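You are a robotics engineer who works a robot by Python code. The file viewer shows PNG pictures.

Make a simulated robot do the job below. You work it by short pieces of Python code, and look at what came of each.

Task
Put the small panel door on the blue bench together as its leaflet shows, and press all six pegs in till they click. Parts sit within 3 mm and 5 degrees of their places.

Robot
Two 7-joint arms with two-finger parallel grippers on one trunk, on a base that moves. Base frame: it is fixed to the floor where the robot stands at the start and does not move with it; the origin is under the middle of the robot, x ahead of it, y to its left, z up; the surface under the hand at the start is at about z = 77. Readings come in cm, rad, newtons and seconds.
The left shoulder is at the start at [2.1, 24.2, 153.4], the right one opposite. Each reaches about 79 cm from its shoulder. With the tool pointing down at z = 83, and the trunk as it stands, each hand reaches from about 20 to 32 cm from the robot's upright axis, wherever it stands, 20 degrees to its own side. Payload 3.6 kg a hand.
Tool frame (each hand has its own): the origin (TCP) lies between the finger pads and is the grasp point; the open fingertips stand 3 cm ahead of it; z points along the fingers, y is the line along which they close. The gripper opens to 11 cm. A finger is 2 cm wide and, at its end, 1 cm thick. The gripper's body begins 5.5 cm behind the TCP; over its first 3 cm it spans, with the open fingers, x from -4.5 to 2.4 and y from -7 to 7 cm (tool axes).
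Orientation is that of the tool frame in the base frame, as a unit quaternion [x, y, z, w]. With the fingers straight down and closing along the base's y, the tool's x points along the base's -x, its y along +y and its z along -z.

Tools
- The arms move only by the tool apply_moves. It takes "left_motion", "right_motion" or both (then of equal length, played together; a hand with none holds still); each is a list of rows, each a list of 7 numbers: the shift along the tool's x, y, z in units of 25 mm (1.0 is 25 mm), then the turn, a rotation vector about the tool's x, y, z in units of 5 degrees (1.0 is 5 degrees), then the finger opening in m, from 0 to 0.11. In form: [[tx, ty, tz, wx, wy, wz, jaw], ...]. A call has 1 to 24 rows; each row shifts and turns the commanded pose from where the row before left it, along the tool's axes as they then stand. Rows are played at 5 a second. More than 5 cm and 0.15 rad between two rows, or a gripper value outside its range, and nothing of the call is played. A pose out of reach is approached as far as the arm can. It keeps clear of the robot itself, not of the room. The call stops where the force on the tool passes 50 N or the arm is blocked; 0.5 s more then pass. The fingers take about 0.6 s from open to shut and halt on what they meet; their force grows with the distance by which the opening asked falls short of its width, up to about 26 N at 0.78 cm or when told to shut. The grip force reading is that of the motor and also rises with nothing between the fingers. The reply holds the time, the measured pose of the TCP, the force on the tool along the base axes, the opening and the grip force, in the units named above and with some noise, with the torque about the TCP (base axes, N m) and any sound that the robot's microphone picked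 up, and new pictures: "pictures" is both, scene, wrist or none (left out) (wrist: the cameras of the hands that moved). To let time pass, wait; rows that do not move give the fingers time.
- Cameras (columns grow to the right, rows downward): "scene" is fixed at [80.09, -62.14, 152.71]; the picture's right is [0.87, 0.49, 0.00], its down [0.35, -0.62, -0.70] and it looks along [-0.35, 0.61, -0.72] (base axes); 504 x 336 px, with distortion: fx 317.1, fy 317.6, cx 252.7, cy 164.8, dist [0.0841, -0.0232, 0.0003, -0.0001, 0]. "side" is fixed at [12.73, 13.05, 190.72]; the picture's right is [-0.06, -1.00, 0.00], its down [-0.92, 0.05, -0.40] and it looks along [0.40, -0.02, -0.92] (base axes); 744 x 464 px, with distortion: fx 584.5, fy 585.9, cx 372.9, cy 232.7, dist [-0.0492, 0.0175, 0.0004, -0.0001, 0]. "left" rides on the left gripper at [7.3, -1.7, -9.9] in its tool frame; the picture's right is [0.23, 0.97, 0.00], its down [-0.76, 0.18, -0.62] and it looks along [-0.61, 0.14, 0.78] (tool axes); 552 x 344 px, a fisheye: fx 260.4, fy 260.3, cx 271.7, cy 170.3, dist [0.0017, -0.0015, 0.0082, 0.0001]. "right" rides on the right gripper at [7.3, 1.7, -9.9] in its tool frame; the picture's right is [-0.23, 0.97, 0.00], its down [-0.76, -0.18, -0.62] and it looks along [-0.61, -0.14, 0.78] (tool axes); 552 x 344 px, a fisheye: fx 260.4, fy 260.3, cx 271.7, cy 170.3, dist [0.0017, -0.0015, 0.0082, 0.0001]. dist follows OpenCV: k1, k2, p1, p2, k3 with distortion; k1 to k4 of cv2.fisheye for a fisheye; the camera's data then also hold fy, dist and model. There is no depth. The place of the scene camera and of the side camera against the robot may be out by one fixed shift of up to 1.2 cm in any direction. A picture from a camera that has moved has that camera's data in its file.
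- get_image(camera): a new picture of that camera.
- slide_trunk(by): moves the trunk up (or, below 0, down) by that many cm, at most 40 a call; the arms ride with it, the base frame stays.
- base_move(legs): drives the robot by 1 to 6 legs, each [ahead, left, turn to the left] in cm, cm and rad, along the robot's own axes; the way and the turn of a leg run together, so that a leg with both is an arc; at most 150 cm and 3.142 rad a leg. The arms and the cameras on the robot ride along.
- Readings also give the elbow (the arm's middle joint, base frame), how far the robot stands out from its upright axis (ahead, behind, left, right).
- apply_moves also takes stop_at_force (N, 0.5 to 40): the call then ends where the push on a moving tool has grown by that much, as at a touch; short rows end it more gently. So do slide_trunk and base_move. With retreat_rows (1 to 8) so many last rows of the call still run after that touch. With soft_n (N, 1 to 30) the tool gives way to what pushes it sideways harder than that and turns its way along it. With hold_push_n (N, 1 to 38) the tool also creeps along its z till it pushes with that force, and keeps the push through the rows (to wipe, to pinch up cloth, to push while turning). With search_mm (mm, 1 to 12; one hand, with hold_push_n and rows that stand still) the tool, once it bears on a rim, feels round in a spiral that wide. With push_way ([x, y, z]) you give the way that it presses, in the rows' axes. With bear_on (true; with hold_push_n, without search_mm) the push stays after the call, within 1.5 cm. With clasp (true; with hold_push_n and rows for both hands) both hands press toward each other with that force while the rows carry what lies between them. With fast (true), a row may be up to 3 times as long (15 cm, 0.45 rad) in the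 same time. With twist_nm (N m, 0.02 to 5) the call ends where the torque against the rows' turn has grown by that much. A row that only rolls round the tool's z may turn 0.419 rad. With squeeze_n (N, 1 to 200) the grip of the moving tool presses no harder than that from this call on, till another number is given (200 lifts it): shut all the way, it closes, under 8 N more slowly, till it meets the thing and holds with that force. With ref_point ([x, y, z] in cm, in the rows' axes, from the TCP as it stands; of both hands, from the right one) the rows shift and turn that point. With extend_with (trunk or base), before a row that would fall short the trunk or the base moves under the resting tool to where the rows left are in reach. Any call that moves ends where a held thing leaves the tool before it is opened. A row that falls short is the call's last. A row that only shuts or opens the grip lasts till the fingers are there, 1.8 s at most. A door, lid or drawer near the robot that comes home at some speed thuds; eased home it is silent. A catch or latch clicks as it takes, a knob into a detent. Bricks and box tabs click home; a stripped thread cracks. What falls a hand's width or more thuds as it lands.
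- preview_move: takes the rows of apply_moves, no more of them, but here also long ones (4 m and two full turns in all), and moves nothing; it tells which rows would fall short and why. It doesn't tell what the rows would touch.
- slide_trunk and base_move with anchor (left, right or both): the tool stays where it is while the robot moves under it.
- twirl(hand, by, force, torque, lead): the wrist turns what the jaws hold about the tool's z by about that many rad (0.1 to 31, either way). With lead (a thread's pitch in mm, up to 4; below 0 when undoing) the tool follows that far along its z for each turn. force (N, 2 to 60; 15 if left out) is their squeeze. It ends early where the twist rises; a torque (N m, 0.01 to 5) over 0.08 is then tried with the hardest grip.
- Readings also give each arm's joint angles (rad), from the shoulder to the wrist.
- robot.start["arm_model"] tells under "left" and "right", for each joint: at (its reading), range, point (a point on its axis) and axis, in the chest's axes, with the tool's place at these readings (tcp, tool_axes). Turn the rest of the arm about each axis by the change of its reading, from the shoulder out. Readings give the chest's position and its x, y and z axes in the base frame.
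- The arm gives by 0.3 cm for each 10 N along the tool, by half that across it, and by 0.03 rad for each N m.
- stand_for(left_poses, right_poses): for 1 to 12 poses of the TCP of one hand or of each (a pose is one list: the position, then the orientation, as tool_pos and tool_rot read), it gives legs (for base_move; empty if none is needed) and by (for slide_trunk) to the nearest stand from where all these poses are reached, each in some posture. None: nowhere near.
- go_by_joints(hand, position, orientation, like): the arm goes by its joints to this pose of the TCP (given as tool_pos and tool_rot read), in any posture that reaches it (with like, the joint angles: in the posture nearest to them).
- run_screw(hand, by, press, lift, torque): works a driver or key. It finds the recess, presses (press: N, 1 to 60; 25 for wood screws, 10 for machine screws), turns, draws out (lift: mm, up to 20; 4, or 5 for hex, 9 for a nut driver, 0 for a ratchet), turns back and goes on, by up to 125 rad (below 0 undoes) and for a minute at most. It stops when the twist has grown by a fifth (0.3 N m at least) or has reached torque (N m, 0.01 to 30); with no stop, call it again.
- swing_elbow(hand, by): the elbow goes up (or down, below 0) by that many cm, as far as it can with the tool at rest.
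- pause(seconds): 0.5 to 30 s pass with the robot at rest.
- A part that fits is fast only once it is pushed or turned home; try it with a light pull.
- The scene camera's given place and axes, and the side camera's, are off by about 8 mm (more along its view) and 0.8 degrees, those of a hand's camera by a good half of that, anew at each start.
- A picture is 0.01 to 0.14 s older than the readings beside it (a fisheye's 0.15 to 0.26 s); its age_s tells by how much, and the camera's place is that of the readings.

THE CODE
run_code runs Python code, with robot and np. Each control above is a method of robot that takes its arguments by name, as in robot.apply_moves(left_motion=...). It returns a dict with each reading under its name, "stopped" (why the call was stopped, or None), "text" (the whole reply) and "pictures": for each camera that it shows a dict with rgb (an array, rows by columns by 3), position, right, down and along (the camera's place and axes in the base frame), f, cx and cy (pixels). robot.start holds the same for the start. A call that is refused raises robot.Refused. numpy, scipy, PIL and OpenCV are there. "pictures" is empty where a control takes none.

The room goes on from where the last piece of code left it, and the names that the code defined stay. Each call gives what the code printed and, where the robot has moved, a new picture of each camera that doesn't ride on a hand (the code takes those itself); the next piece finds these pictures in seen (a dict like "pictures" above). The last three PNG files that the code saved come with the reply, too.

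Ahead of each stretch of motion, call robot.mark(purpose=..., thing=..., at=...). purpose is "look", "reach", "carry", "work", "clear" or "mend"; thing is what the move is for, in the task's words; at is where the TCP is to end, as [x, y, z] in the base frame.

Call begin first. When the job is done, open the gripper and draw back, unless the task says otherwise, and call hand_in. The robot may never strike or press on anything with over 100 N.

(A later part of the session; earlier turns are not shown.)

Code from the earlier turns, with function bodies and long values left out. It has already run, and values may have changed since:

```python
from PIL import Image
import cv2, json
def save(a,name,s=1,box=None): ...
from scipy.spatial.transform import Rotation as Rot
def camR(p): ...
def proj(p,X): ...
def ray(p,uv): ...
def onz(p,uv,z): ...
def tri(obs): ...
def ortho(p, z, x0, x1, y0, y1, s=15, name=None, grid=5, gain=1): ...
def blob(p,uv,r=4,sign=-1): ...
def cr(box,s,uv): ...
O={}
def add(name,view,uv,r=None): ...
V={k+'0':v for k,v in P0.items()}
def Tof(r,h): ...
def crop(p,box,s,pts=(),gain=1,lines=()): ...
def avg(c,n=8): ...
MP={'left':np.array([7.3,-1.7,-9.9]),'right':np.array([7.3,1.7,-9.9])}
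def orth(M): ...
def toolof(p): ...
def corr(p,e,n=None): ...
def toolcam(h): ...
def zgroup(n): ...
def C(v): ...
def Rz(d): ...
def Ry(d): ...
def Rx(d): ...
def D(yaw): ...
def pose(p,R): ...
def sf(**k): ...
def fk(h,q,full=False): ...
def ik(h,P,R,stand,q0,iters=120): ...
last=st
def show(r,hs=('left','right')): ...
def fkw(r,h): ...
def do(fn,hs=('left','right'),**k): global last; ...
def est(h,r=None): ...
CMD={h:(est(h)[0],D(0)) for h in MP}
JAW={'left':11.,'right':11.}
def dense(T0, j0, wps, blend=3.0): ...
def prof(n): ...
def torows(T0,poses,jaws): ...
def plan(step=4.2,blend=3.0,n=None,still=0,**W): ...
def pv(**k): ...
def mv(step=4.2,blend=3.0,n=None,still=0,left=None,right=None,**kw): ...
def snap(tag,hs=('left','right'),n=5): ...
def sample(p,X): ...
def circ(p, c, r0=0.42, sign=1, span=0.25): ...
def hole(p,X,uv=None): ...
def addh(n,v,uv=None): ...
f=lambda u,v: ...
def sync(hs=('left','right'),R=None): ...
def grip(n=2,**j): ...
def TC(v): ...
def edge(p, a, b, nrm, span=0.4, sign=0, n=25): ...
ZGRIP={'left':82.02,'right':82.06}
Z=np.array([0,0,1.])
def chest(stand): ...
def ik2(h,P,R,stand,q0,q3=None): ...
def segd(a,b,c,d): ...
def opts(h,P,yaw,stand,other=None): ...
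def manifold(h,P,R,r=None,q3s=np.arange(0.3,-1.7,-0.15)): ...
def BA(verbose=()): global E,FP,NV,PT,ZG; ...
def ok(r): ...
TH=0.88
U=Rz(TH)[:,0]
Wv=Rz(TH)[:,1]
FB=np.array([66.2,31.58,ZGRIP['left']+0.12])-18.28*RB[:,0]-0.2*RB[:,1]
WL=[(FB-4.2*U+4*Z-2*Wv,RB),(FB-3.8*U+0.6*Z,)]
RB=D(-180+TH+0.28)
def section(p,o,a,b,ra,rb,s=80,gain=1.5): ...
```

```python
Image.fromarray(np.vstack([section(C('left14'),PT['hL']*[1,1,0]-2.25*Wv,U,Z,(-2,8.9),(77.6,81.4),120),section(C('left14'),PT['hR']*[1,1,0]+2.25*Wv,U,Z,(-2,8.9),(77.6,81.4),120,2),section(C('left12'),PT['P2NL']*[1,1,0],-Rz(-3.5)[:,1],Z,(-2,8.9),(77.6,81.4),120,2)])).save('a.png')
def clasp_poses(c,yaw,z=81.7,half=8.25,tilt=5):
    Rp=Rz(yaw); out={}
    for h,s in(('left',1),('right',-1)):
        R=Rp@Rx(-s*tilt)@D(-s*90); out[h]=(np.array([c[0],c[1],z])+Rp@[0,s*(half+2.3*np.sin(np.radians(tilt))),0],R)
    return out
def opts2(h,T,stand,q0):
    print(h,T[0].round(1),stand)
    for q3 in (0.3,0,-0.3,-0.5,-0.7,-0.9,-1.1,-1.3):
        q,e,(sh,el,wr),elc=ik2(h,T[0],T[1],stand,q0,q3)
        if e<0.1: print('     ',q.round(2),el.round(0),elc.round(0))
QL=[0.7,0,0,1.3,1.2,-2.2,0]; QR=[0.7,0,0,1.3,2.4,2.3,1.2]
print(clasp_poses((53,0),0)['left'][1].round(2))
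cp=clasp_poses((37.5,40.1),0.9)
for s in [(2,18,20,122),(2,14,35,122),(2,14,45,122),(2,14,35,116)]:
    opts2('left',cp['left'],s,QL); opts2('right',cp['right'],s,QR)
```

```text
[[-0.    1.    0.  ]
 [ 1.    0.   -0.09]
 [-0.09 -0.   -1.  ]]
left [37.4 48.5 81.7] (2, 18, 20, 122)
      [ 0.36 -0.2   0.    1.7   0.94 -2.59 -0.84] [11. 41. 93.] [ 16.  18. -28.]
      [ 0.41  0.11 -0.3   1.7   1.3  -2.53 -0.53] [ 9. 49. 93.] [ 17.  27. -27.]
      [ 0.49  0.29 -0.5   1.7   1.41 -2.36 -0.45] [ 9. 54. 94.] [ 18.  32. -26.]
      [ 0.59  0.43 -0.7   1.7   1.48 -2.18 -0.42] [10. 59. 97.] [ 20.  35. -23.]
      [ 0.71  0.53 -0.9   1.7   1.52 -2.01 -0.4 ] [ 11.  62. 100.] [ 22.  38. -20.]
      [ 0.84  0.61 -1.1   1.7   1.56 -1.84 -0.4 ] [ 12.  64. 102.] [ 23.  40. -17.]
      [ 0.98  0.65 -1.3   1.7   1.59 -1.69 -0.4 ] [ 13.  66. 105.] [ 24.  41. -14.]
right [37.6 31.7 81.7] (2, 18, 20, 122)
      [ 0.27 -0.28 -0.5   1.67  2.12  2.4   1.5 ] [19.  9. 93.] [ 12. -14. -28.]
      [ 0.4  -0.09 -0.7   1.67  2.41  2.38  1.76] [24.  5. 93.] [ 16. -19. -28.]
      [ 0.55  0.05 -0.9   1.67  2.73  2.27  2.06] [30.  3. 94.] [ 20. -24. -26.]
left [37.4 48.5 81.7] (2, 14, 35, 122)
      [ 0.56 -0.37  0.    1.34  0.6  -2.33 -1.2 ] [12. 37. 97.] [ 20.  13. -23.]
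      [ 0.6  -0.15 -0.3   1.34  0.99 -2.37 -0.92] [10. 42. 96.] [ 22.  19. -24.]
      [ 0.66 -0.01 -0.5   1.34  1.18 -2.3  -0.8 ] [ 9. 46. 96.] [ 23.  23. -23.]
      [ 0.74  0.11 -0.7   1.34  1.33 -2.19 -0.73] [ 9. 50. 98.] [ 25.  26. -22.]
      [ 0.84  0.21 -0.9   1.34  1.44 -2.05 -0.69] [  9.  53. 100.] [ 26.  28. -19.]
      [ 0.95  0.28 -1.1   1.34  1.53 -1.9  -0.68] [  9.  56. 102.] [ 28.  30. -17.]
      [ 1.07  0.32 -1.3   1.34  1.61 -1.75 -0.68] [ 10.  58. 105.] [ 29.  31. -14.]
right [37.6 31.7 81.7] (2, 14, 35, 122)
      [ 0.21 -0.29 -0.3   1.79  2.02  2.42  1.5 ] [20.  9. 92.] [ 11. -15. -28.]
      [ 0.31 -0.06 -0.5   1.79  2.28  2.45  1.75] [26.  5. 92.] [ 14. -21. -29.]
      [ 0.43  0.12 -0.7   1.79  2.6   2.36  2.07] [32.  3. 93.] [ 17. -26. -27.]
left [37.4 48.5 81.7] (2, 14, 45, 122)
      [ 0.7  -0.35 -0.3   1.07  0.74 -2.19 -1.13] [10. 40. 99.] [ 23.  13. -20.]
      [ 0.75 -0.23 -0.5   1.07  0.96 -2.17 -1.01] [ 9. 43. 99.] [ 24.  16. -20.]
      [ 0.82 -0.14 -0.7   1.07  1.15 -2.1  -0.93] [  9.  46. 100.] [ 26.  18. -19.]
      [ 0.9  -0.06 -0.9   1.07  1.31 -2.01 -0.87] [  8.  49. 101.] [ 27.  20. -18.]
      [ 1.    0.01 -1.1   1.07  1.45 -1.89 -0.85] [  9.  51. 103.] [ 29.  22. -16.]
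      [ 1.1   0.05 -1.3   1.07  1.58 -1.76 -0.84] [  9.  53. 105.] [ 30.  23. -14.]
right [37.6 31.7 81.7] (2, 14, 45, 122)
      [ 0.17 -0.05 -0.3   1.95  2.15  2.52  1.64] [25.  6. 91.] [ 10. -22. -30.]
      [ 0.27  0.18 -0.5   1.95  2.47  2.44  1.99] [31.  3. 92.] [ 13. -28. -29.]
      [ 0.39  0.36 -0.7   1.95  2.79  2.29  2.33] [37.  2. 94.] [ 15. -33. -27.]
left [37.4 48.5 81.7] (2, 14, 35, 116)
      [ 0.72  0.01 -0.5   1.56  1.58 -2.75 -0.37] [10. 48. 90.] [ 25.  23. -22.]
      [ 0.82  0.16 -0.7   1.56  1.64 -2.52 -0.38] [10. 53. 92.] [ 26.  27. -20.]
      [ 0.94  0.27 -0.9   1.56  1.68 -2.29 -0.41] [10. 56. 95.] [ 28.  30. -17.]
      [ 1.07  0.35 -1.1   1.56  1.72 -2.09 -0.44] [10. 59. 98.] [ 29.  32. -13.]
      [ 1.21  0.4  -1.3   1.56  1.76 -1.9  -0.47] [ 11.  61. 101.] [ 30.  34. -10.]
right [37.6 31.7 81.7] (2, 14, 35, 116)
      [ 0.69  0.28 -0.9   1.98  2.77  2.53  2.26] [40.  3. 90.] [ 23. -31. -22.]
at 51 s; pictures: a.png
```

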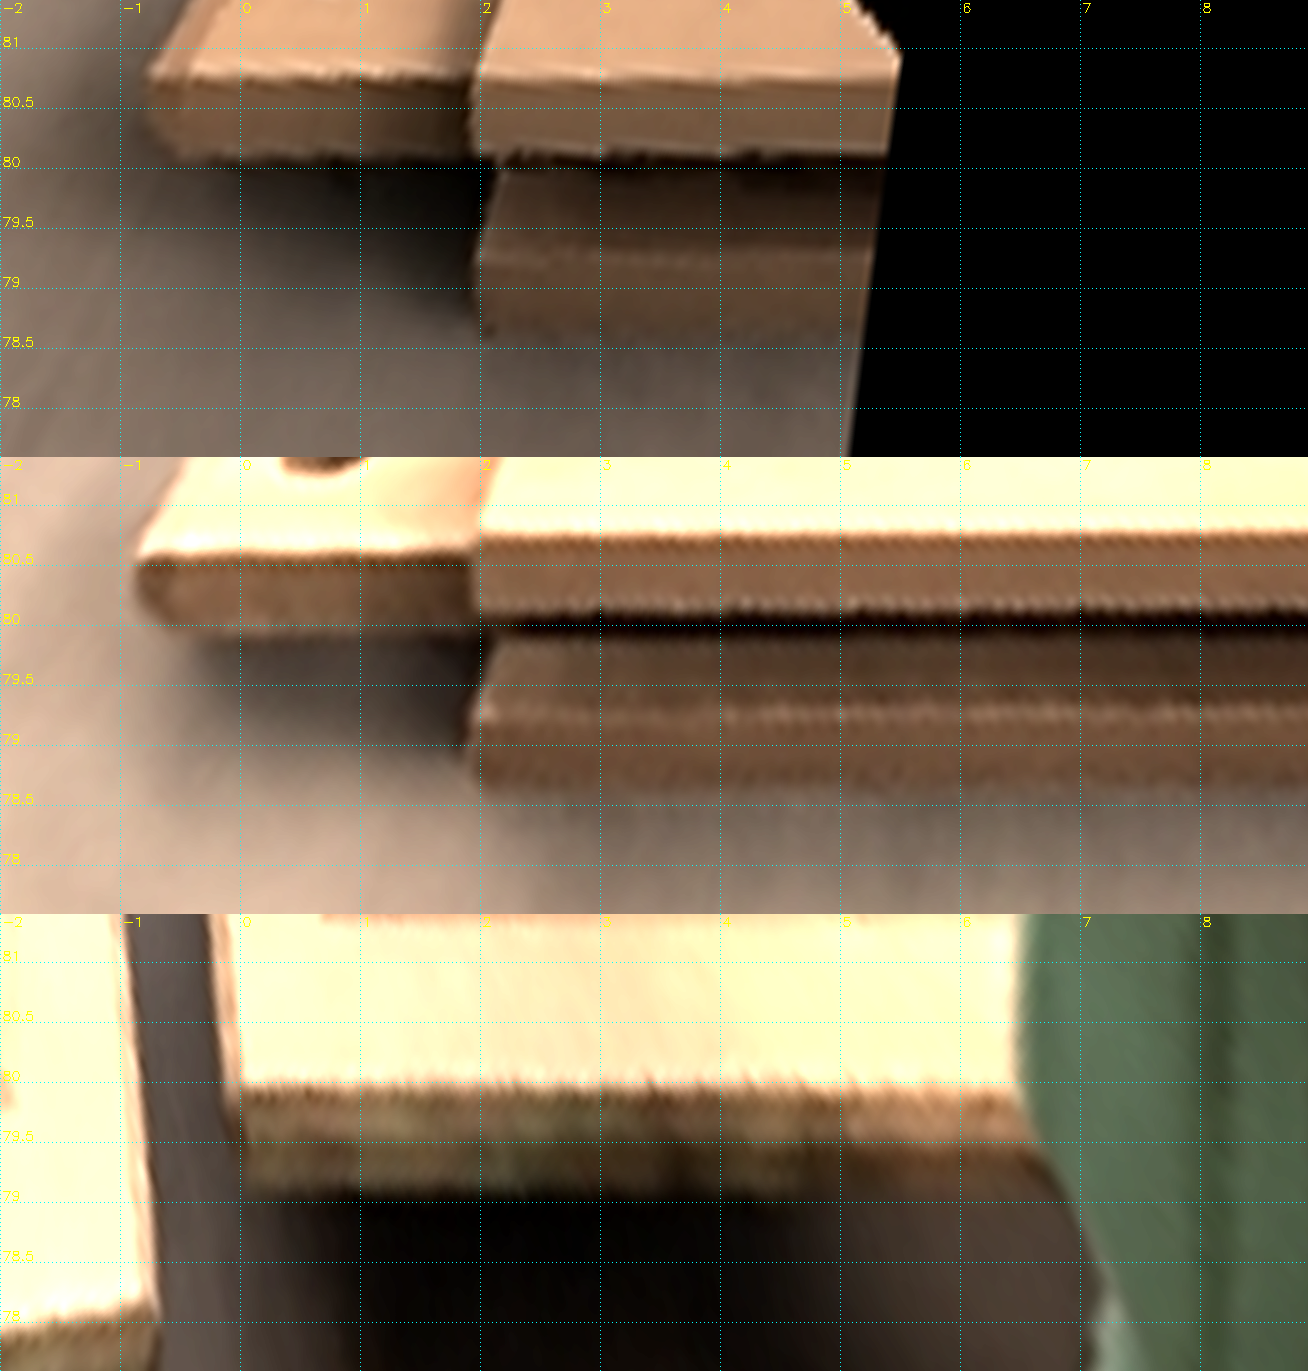

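```python
robot.mark(purpose='clear',thing='middle rail',at=[48,31.3,86])
grip(2,left=6.0)
cp=clasp_poses((53.43,-15.25),-3.5,z=81.95,half=8.3)
RE=Ry(-12)@Rx(-4)@D(-90.5)
tipE=np.array([61.3,-7.1,78.95])   # centre of the near fingertip
PE=tipE-RE@np.array([0,-2.0,3.0]); print(PE,RE.round(2),PE+RE@[0,2.5,3])
WL=[([48,31.3,86.5],),(PE+[-1,3,5],RE,3.0),(PE+[0,0,2.2],)]
WR=[(cp['right'][0]+[-0.1,-2.0,2.5],cp['right'][1],4.5)]
r=pv(left=WL,right=WR)
if r['text'].startswith('every'):
    robot.mark(purpose='reach',thing='first panel',at=[float(x) for x in cp['left'][0]])
    r=mv(left=WL,right=WR)
    snap('16'); V['side16']=avg('side')
    Image.fromarray(np.vstack([crop(V[v],(0,0,552,260),2.6) for v in('left16','right16')])).save('a.png')
    ortho(C('left16'),79.7,42,68,-18,0,50,'b.png',grid=1,gain=1.2)
    t,R=V['left16']['tool']; print([(t+R@[sx,-1.5-sy,3]).round(2) for sx in(-1,1) for sy in (0,1)])
```

```text
t 52.1 stopped: None | base [2.12, -11.5, 0.002] chest z 122.23
  left [48.02 31.45 82.07] fk [47.89 31.45 82.05] ypr [-1.789e+02 -2.000e-01 -1.000e-01] F [-0.5, 0.0, 0.6] T [-0.02, -0.01, 0.03] open 5.96 0.0 q [0.482, 0.768, -0.318, 1.452, 1.475, -1.995, -2.316] elb [18.8, 33.69, 101.38]
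   left_mean force : [-0.35, 0.03, -0.07]
   right_mean force : [-0.12, 0.0, 0.06]
   left joints allow a turn about the tool's z of : [0.698, -6.283]
[62.6337519  -6.90814113 82.29429306] [[ 0.02  0.98  0.21]
 [ 1.   -0.01 -0.07]
 [-0.07  0.21 -0.98]] [65.70092707 -7.13917375 79.88824642]
rows 16
every row is in reach
t 55.7 stopped: None | base [2.12, -11.5, 0.002] chest z 122.23
  left [62.75 -7.06 84.42] fk [62.77 -6.88 84.51] ypr [-91.5  -3.6  11.7] F [0.2, 0.4, -0.5] T [-0.01, 0.01, 0.02] open 2.95 0.1 q [1.009, -0.063, -0.709, 0.848, 0.956, -1.689, -0.51] elb [33.77, 8.56, 104.19]
  right [ 52.79 -25.59  84.5 ] fk [ 52.76 -25.59  84.41] ypr [86.6 -5.4 -0.1] F [1.4, 1.0, 0.1] T [-0.04, -0.02, 0.01] open 4.58 0.0 q [0.644, 0.051, -0.347, 1.431, 2.559, 2.386, 1.114] elb [26.24, -36.52, 96.28]
   left joints allow a turn about the tool's z of : [2.618, -3.84]
   right joints allow a turn about the tool's z of : [1.745, -4.363]
    left cmd [62.63 -6.91 84.49] read-cmd [ 0.12 -0.15 -0.07]
    right cmd [ 52.81 -25.73  84.45] read-cmd [-0.02  0.14  0.05]
left16 cam [62.85 -6.89 84.52] [-91.32  -3.58  11.88] read [62.75 -7.06 84.42] [-91.51  -3.59  11.74] fk [62.77 -6.88 84.51] [-91.35  -3.59  11.89]
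right16 cam [ 52.86 -25.53  84.39] [ 8.656e+01 -5.320e+00 -2.000e-02] read [ 52.79 -25.59  84.5 ] [ 8.66e+01 -5.44e+00 -8.00e-02] fk [ 52.76 -25.59  84.41] [ 8.644e+01 -5.390e+00  1.000e-02]
[array([61.88, -8.15, 81.29]), array([60.9 , -8.14, 81.08]), array([61.93, -6.15, 81.16]), array([60.95, -6.14, 80.96])]
at 56 s; pictures: scene, side, a.png, b.png
```

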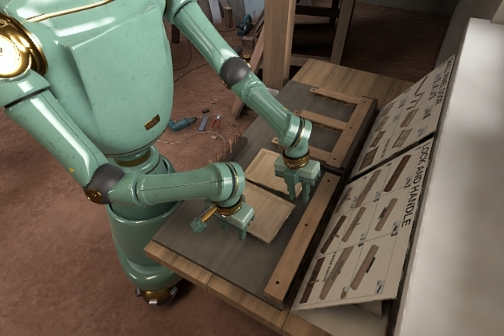

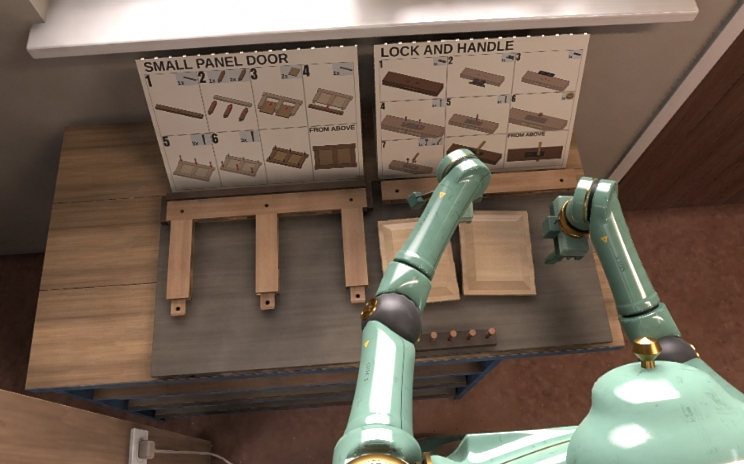

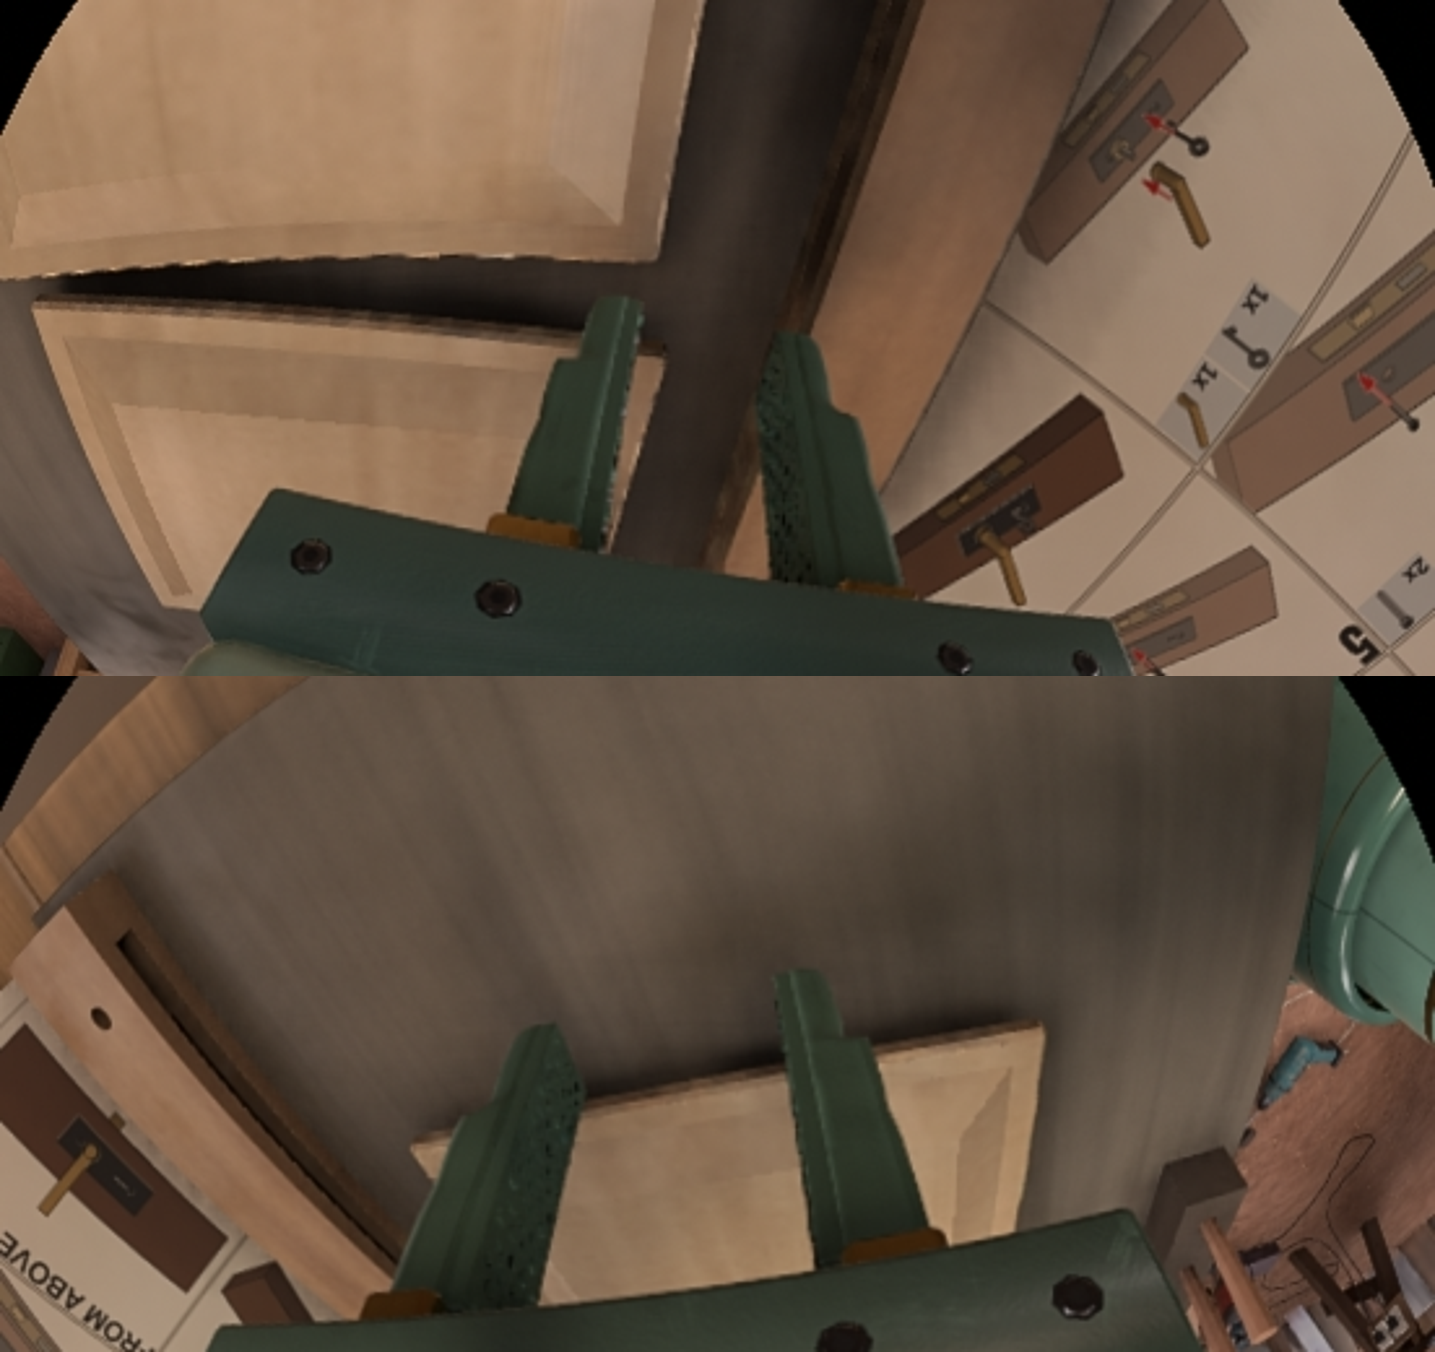

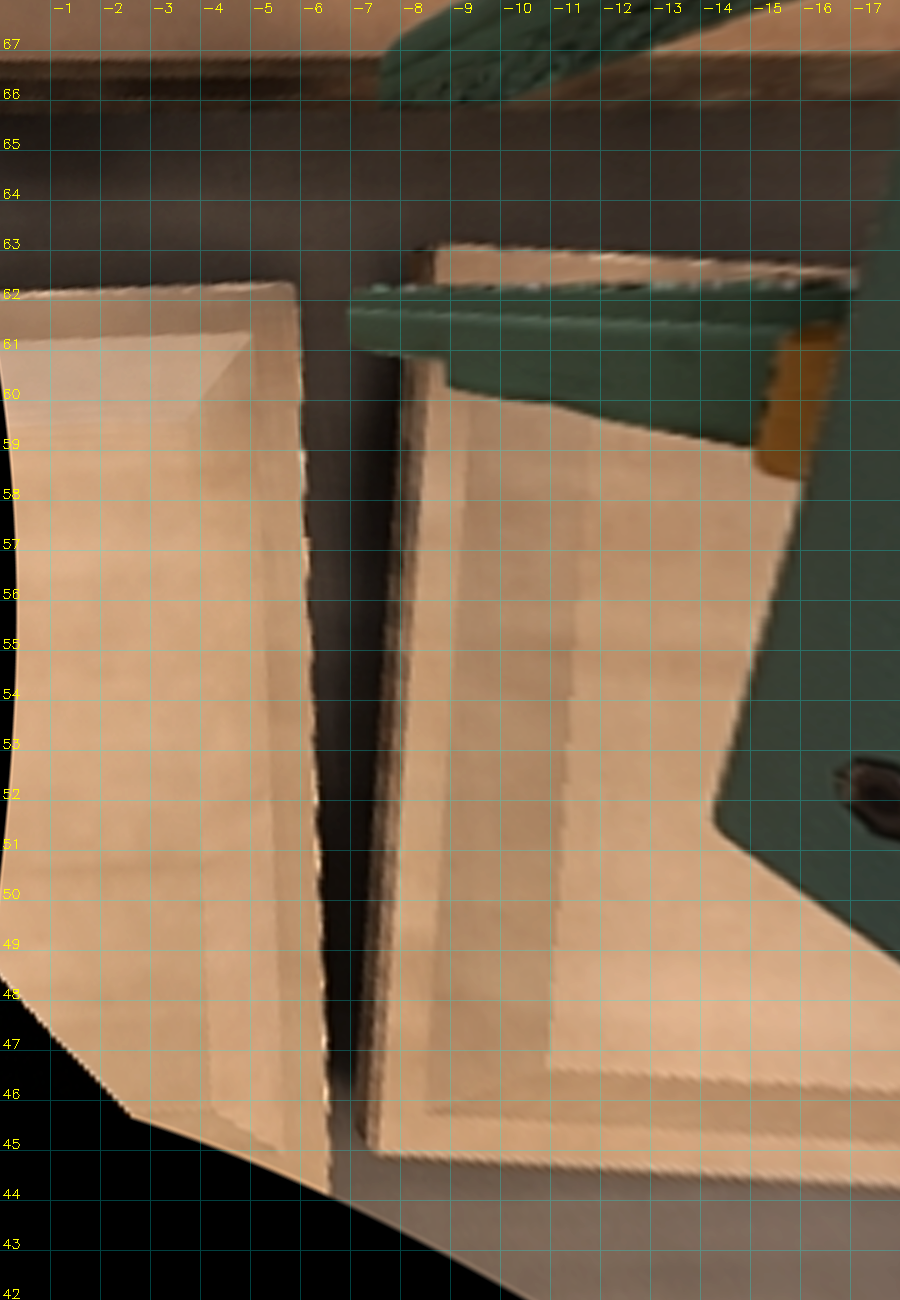

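```python
cp=clasp_poses((53.2,-16.0),-2,z=81.95,half=8.3)
r=mv(left=[(PE+[0,0,0.05],)],right=[(cp['right'][0]+[0,-1.0,0],cp['right'][1])],n=6,stop_at_force=4)
if ok(r):
    r=mv(left=[(cp['left'][0],cp['left'][1],4.5)],right=[(cp['right'][0]+[0,-0.5,0],)],n=10,still=2,stop_at_force=7)
snap('17'); V['side17']=avg('side')
Image.fromarray(np.vstack([crop(V[v],(0,0,552,260),2.6) for v in('left17','right17')])).save('a.png')
Image.fromarray(np.hstack([ortho(C('left17'),79.7,42,66,-15,-1,50,None,grid=1,gain=1.2),ortho(C('right17'),79.7,42,66,-30,-16,50,None,grid=1,gain=1.2)])).save('b.png')
```

```text
t 57.9 stopped: None | base [2.12, -11.5, 0.002] chest z 122.22
  left [62.67 -6.76 82.31] fk [62.57 -6.89 82.18] ypr [-91.5  -3.6  11.9] F [0.8, -1.1, 1.5] T [-0.04, 0.01, 0.05] open 2.94 0.0 q [0.998, -0.072, -0.728, 0.782, 0.923, -1.593, -0.562] elb [33.31, 8.28, 104.07]
  right [ 52.93 -25.47  81.98] fk [ 52.9  -25.47  82.  ] ypr [87.8 -5.3  0. ] F [-0.2, 0.0, -0.2] T [-0.03, -0.01, -0.01] open 4.58 0.0 q [0.609, -0.031, -0.251, 1.363, 2.489, 2.293, 1.054] elb [25.11, -34.31, 96.03]
   left joints allow a turn about the tool's z of : [2.443, -3.84]
   right joints allow a turn about the tool's z of : [1.222, -4.363]
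    left cmd [62.63 -6.91 82.34] read-cmd [ 0.04  0.15 -0.03]
    right cmd [ 52.9  -25.5   81.95] read-cmd [0.03 0.03 0.03]
t 62.2 stopped: None | base [2.12, -11.5, 0.002] chest z 122.21
  left [53.55 -7.4  81.89] fk [53.37 -7.26 81.75] ypr [-91.9  -4.7  -0.2] F [-0.1, -0.2, -0.4] T [-0.02, -0.01, 0.01] open 4.46 0.0 q [0.785, -0.021, -0.651, 1.166, 1.15, -2.075, -0.279] elb [29.09, 10.0, 99.0]
  right [ 53.   -25.05  81.98] fk [ 52.9  -24.89  81.92] ypr [87.8 -5.3  0. ] F [1.1, -0.1, -0.3] T [0.02, 0.02, 0.01] open 4.58 0.2 q [0.611, -0.044, -0.253, 1.354, 2.484, 2.286, 1.061] elb [25.36, -33.84, 95.8]
   left_mean force : [-0.27, 0.47, 0.79]
   right_mean force : [0.15, -0.45, -0.31]
   left joints allow a turn about the tool's z of : [2.793, -2.269]
   right joints allow a turn about the tool's z of : [1.222, -4.363]
    left cmd [53.5  -7.5  81.95] read-cmd [ 0.05  0.1  -0.06]
    right cmd [ 52.9  -25.    81.95] read-cmd [ 0.1  -0.05  0.03]
left17 cam [53.51 -7.28 81.77] [-91.86  -4.83  -0.26] read [53.55 -7.4  81.89] [-91.85  -4.71  -0.25] fk [53.37 -7.26 81.75] [-91.9   -4.71  -0.32]
right17 cam [ 52.9  -24.91  81.98] [ 8.789e+01 -5.240e+00  6.000e-02] read [ 53.   -25.05  81.98] [ 8.781e+01 -5.270e+00  2.000e-02] fk [ 52.9  -24.89  81.92] [ 8.791e+01 -5.220e+00  3.000e-02]
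at 62 s; pictures: scene, side, a.png, b.png
```

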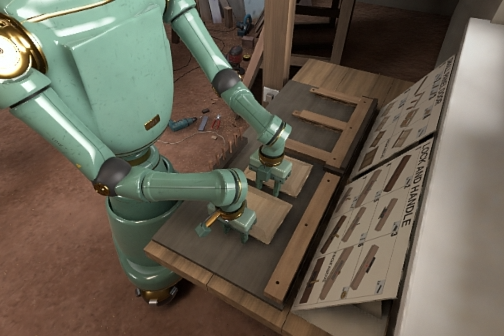

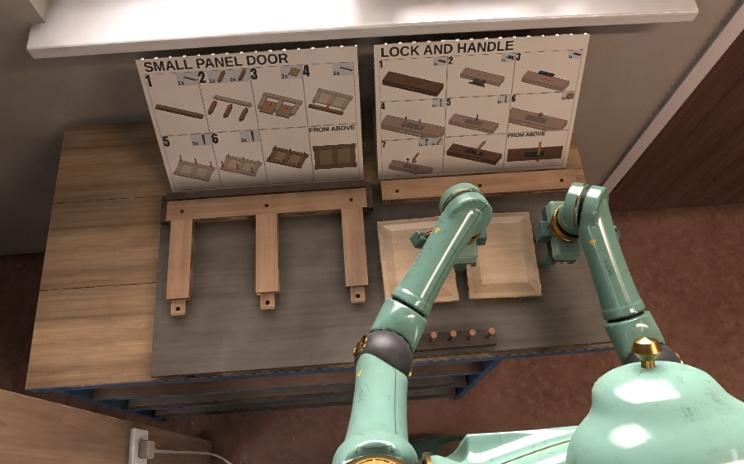

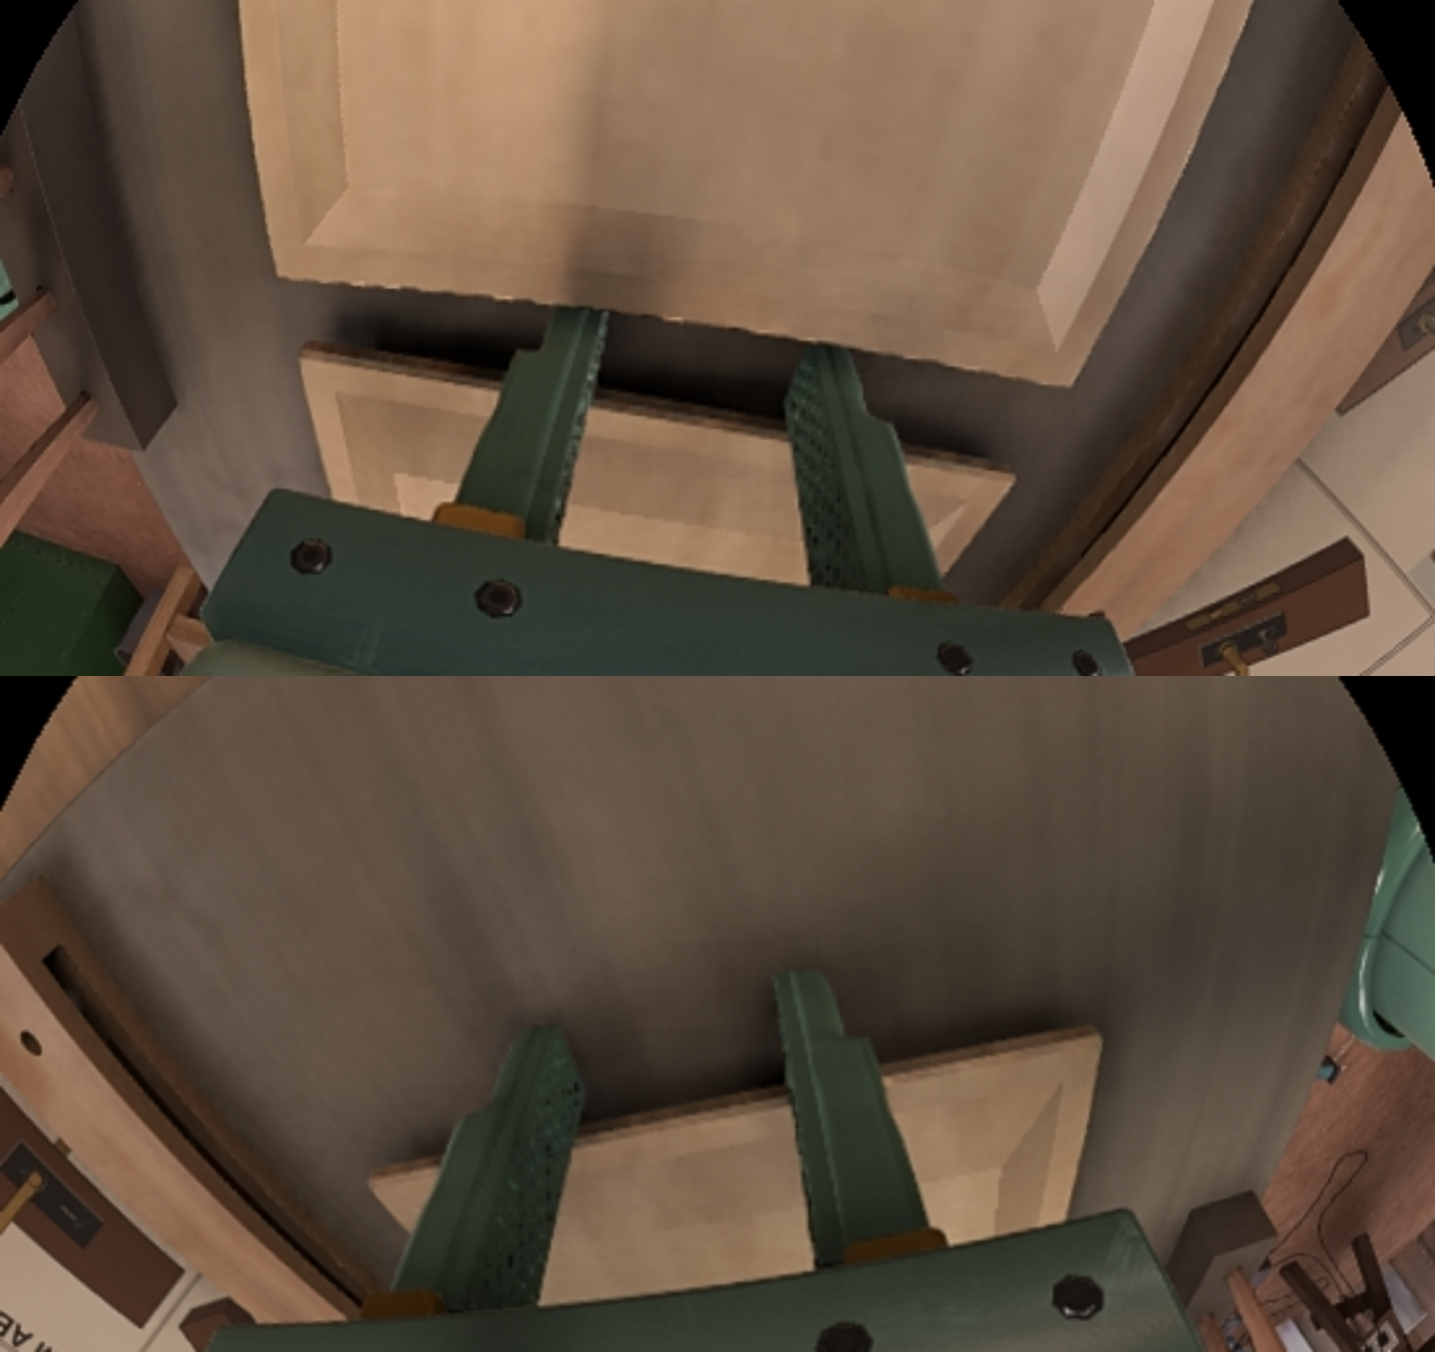

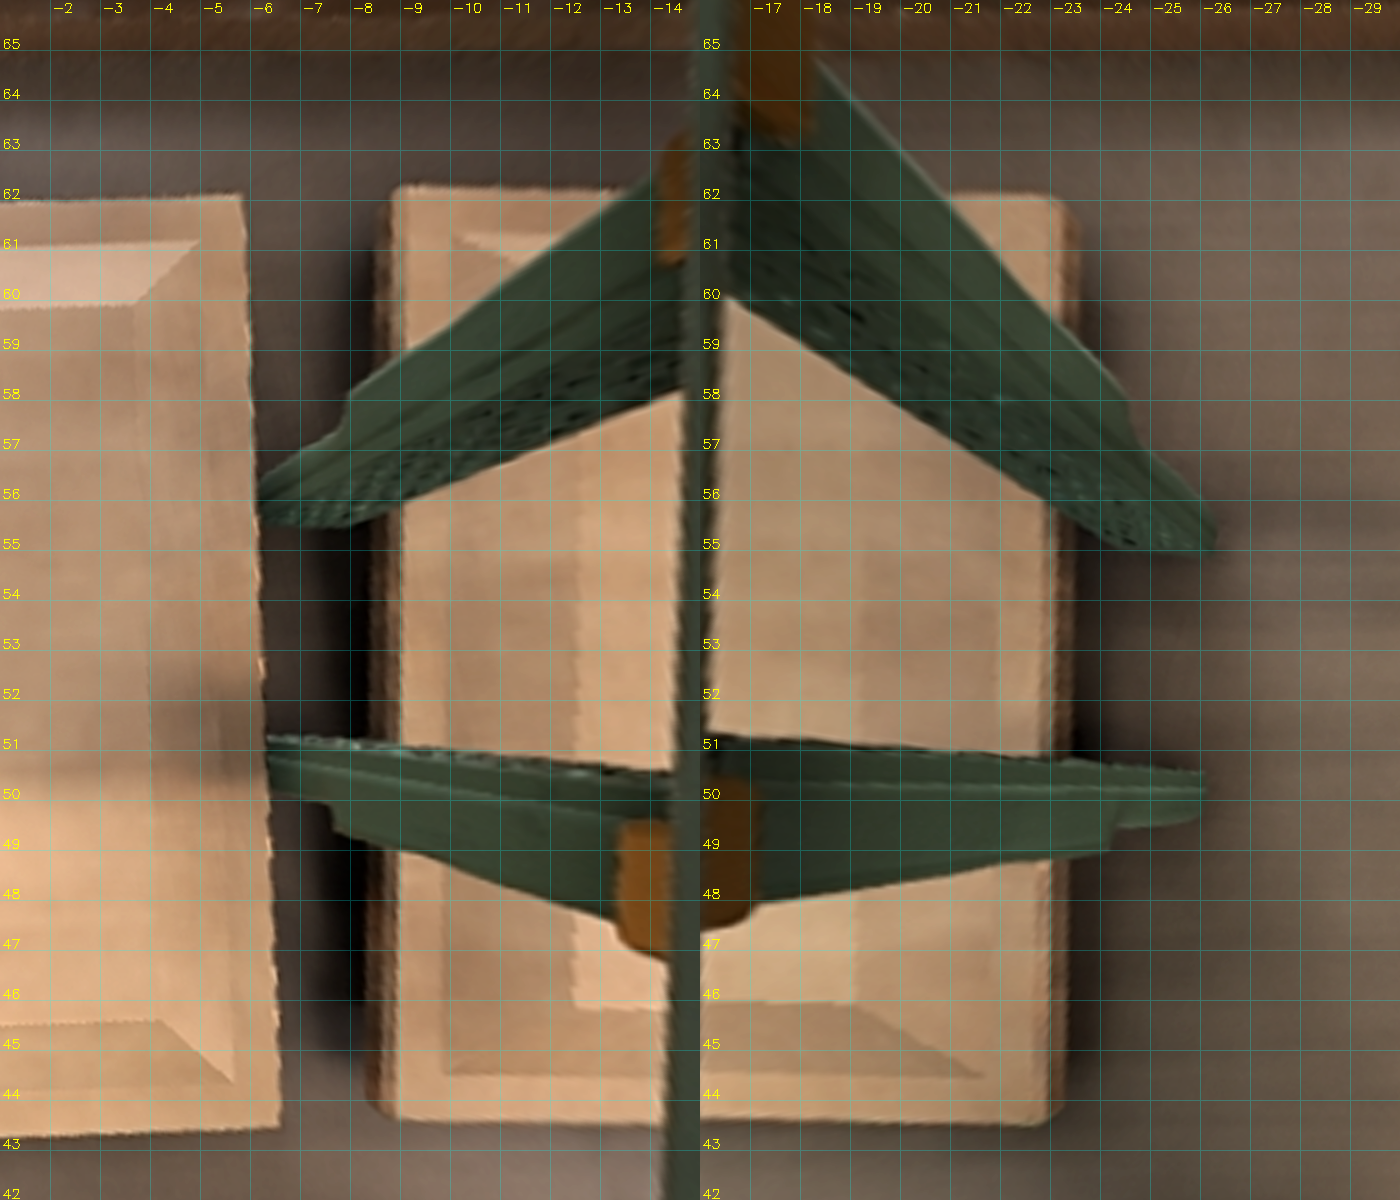

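```python
def cplan(wps,step=3.5,blend=3,n=None,still=0):
    # wps: (centre xyz, yaw change from now)
    c0=(CMD['left'][0]+CMD['right'][0])/2
    ps,qs,js=dense((c0,np.eye(3)),0,[(w[0],Rz(w[1])) for w in wps],blend); L=(len(ps)-1)*0.1
    if n is None:
        n=1
        while np.diff(np.r_[0,prof(n)]).max()*L>step: n+=1
    s=np.r_[prof(n),np.ones(still)]*(len(ps)-1); I=lambda a:np.array([np.interp(s,np.arange(len(a)),a[:,k]) for k in range(a.shape[1])]).T
    cs=I(ps); Rs=Rot.from_quat(I(qs)).as_matrix(); out={}
    for h in MP:
        p0,Rh=CMD[h]; tcp=[(c+R@(p0-c0),R@Rh) for c,R in zip(cs,Rs)]
        out[h]=(torows((c0,Rh),[(c,R@Rh) for c,R in zip(cs,Rs)],[JAW[h]]*len(cs)),torows(CMD[h],tcp,[JAW[h]]*len(cs)),tcp[-1])
    return out,[float(x) for x in CMD['right'][1].T@(c0-CMD['right'][0])]
def cpv(wps,**k):
    o,ref=cplan(wps,**k); r=robot.preview_move(left_motion=o['left'][1],right_motion=o['right'][1]); print(len(o['left'][1]),r['text']); return r
def mid(): return (CMD['left'][0]+CMD['right'][0])/2
def cmv(wps,F=12,kw={},**k):
    o,ref=cplan(wps,**k)
    r=do('apply_moves',left_motion=o['left'][0],right_motion=o['right'][0],clasp=True,hold_push_n=F,ref_point=ref,**kw)
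    for h in MP: CMD[h]=o[h][2]
    want=mid(); sync(R='keep' if ok(r) else None); d=CMD['left'][0]-CMD['right'][0]
    print('mid',mid().round(2),'wanted',want.round(2),'span',np.linalg.norm(d).round(2),'yaw',np.degrees(np.arctan2(-d[0],d[1])).round(2),'dz',d[2].round(2))
    return r
robot.mark(purpose='reach',thing='first panel',at=[53.5,-7.6,81.9])
r=cmv([(mid()+[-0.15,0,0],0)],n=2,still=3)
print(r['text'])
```

```text
t 63.5 stopped: None | base [2.12, -11.5, 0.002] chest z 122.22
  left [53.52 -7.73 81.77] fk [53.49 -7.57 81.83] ypr [-91.9  -3.9  -0.1] F [-0.3, 12.6, 1.5] T [0.27, -0.01, -0.03] open 4.46 0.0 q [0.794, -0.033, -0.658, 1.15, 1.136, -2.075, -0.274] elb [29.39, 9.58, 99.06]
  right [ 52.9  -24.55  81.95] fk [ 52.81 -24.55  81.93] ypr [88.  -4.4 -0.1] F [-0.8, -13.6, 0.6] T [-0.25, 0.07, 0.17] open 4.59 0.1 q [0.611, -0.052, -0.264, 1.353, 2.464, 2.288, 1.066] elb [25.34, -33.72, 96.15]
   left_mean force : [1.44, 12.76, 2.84]
   right_mean force : [-0.71, -13.43, 0.33]
   left joints allow a turn about the tool's z of : [2.793, -2.269]
   right joints allow a turn about the tool's z of : [1.047, -4.363]
mid [ 53.19 -16.07  81.84] wanted [ 53.05 -16.25  81.95] span 16.97 yaw -2.31 dz -0.08
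time: 63.5
left_tool_pos: [53.52, -7.73, 81.77]
left_tool_rot: [0.718, 0.695, -0.025, 0.023]
left_contact_force: [-0.3, 12.6, 1.5]
left_mean force: [1.44, 12.76, 2.84]
left_ft_torque: [0.27, -0.01, -0.03]
left_opening: 4.46
left_grasp_force: 0.0
left_joint angles: [0.794, -0.033, -0.658, 1.15, 1.136, -2.075, -0.274]
left_elbow: [29.39, 9.58, 99.06]
right_tool_pos: [52.9, -24.55, 81.95]
right_tool_rot: [-0.694, 0.719, 0.026, 0.028]
right_contact_force: [-0.8, -13.6, 0.6]
right_mean force: [-0.71, -13.43, 0.33]
right_ft_torque: [-0.25, 0.07, 0.17]
right_opening: 4.59
right_grasp_force: 0.1
right_joint angles: [0.611, -0.052, -0.264, 1.353, 2.464, 2.288, 1.066]
right_elbow: [25.34, -33.72, 96.15]
left joints allow a turn about the tool's z of: [2.793, -2.269]
right joints allow a turn about the tool's z of: [1.047, -4.363]
trunk travel left (down, up): [-33.6, 42.7]
robot x, y, heading: [2.12, -11.5, 0.002]
stands out: [57.3, 29.1, 30.4, 29.8]
chest position: [6.11, -11.65, 122.22]
chest axes: [[0.9931, -0.0038, -0.1173], [0.0038, 1.0, 0.0001], [0.1173, -0.0006, 0.9931]]
at 63 s; pictures: scene, side
```

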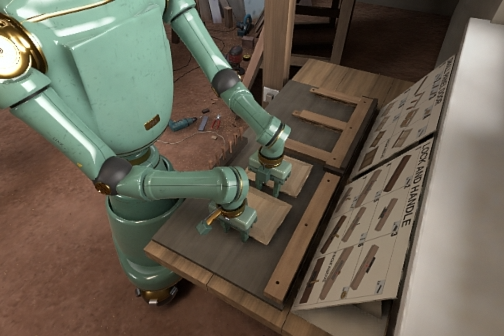

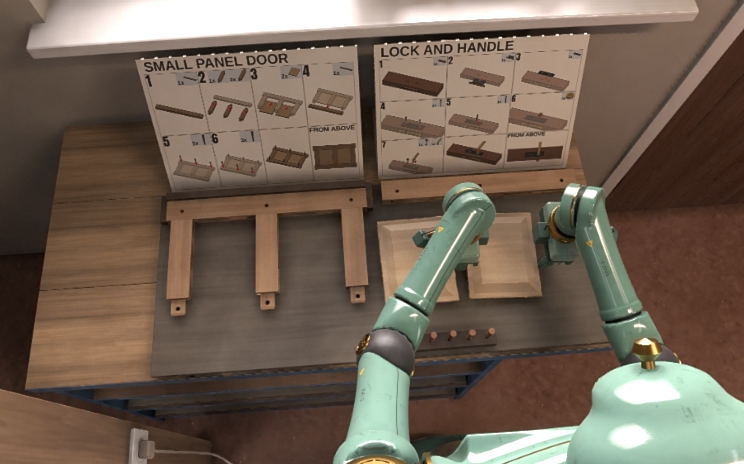

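```python
snap('18'); ZCL=mid()[2]
robot.mark(purpose='carry',thing='first panel',at=[37.5,48.6,81.9])
r=do('slide_trunk',by=4); sync(R='keep')
snap('19'); V['side19']=avg('side')
Image.fromarray(np.vstack([np.hstack([crop(V[h+t],(80,60,470,260),1.9) for t in('18','19')]) for h in MP])).save('a.png')
```

```text
left18 cam [53.6  -7.48 81.79] [-91.84  -3.89  -0.23] read [53.52 -7.73 81.77] [-91.86  -3.89  -0.1 ] fk [53.49 -7.57 81.83] [-9.191e+01 -3.890e+00 -9.000e-02]
right18 cam [ 52.85 -24.55  81.76] [87.96 -4.38 -0.  ] read [ 52.9  -24.55  81.95] [ 8.798e+01 -4.380e+00 -8.000e-02] fk [ 52.81 -24.55  81.93] [88.05 -4.31 -0.17]
t 64.6 stopped: None | base [2.12, -11.5, 0.002] chest z 126.31
  left [53.41 -7.69 85.62] fk [53.56 -7.69 85.75] ypr [-91.8  -3.8  -0.3] F [0.8, 10.8, -2.6] T [0.28, 0.0, 0.11] open 4.46 0.0 q [0.794, -0.049, -0.651, 1.082, 1.115, -2.033, -0.316] elb [29.01, 9.38, 103.98]
  right [ 52.87 -24.63  85.71] fk [ 52.9  -24.63  85.78] ypr [88.1 -4.4 -0.1] F [-1.6, -10.9, -0.7] T [-0.26, -0.01, 0.16] open 4.59 0.1 q [0.611, -0.065, -0.248, 1.292, 2.48, 2.244, 1.075] elb [24.94, -33.08, 100.6]
left19 cam [53.6  -7.49 85.6 ] [-91.8   -3.96  -0.25] read [53.41 -7.69 85.62] [-91.77  -3.81  -0.35] fk [53.56 -7.69 85.75] [-91.76  -3.99  -0.25]
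right19 cam [ 52.84 -24.46  85.56] [88.13 -4.33 -0.13] read [ 52.87 -24.63  85.71] [88.14 -4.38 -0.09] fk [ 52.9  -24.63  85.78] [ 8.818e+01 -4.270e+00 -7.000e-02]
at 65 s; pictures: scene, side, a.png
```

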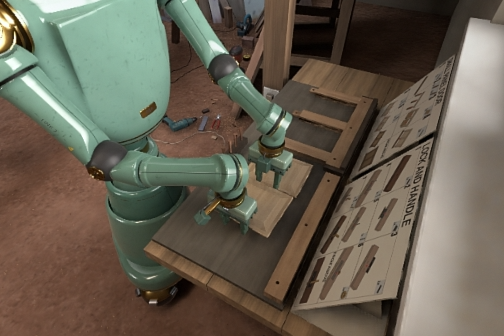

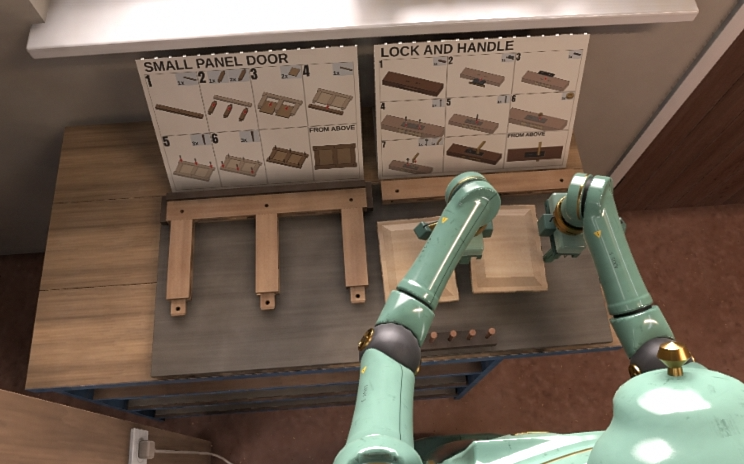

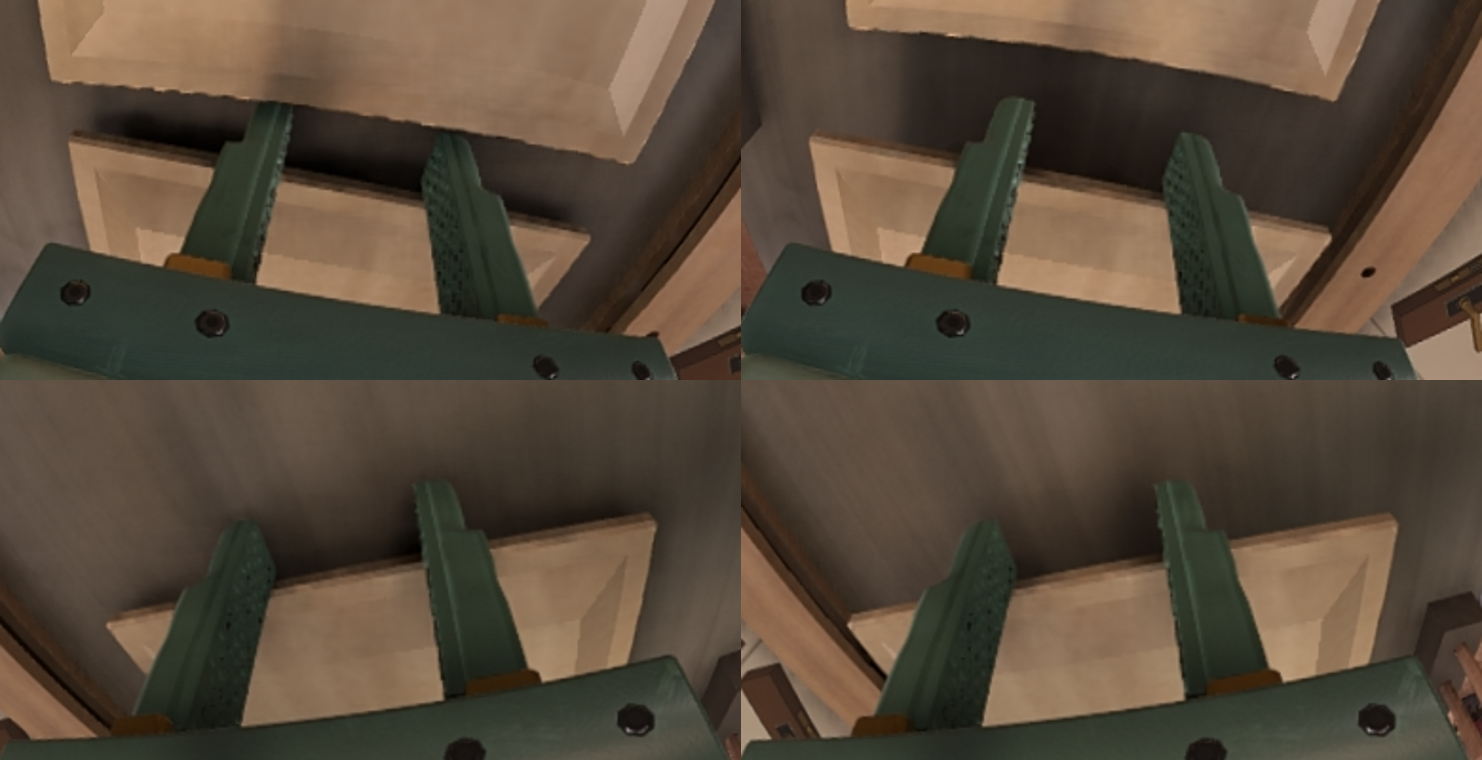

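```python
print('bench foot',onz(C('side0'),(455,400),0),onz(C('side0'),(163,420),0))
def leg_to(x,y,hd):
    b=last['robot x, y, heading']; th=np.radians(hd)-b[2]; d=Rz(np.degrees(b[2]))[:2,:2].T@[x-b[0],y-b[1]]
    M=np.eye(2) if abs(th)<1e-4 else np.array([[np.sin(th),np.cos(th)-1],[1-np.cos(th),np.sin(th)]])/th
    return [*map(float,np.linalg.solve(M,d)),float(th)]
L=leg_to(1,13,33); print(L)
r=do('base_move',legs=[L]); sync()
d=CMD['left'][0]-CMD['right'][0]; print(mid(),np.degrees(np.arctan2(-d[0],d[1])))
snap('20'); V['side20']=avg('side')
Image.fromarray(np.vstack([crop(V[v],(0,0,552,260),2.6) for v in('left20','right20')])).save('a.png')
```

```text
bench foot [ 33.30313673 -15.1818947    0.        ] [32.51962597 77.43047863  0.        ]
[5.990188620548783, 24.133179475660583, 0.5739586531581288]
t 73.9 stopped: None | base [0.91, 12.46, 0.575] chest z 126.32
  left [41.99 43.97 85.76] fk [41.92 43.94 85.77] ypr [-58.7  -4.   -0.3] F [-4.7, 9.9, -0.5] T [0.22, 0.17, 0.09] open 4.46 0.1 q [0.794, -0.049, -0.651, 1.082, 1.115, -2.035, -0.314] elb [12.41, 44.76, 103.97]
  right [50.62 29.35 85.64] fk [50.61 29.36 85.8 ] ypr [121.3  -4.4  -0. ] F [4.7, -9.6, -1.7] T [-0.22, -0.19, 0.15] open 4.59 1.0 q [0.611, -0.065, -0.248, 1.292, 2.48, 2.246, 1.075] elb [31.85, 6.96, 100.6]
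[46.29286047 36.67595882 85.71664874] 30.870247869316252
left20 cam [41.9  43.99 85.65] [-58.59  -3.89  -0.33] read [41.99 43.97 85.76] [-58.71  -3.96  -0.27] fk [41.92 43.94 85.77] [-58.62  -3.91  -0.28]
right20 cam [50.72 29.45 85.68] [ 1.2129e+02 -4.2700e+00 -8.0000e-02] read [50.62 29.35 85.64] [ 1.2128e+02 -4.3600e+00 -4.0000e-02] fk [50.61 29.36 85.8 ] [ 1.212e+02 -4.310e+00  1.000e-02]
at 74 s; pictures: scene, side, a.png
```

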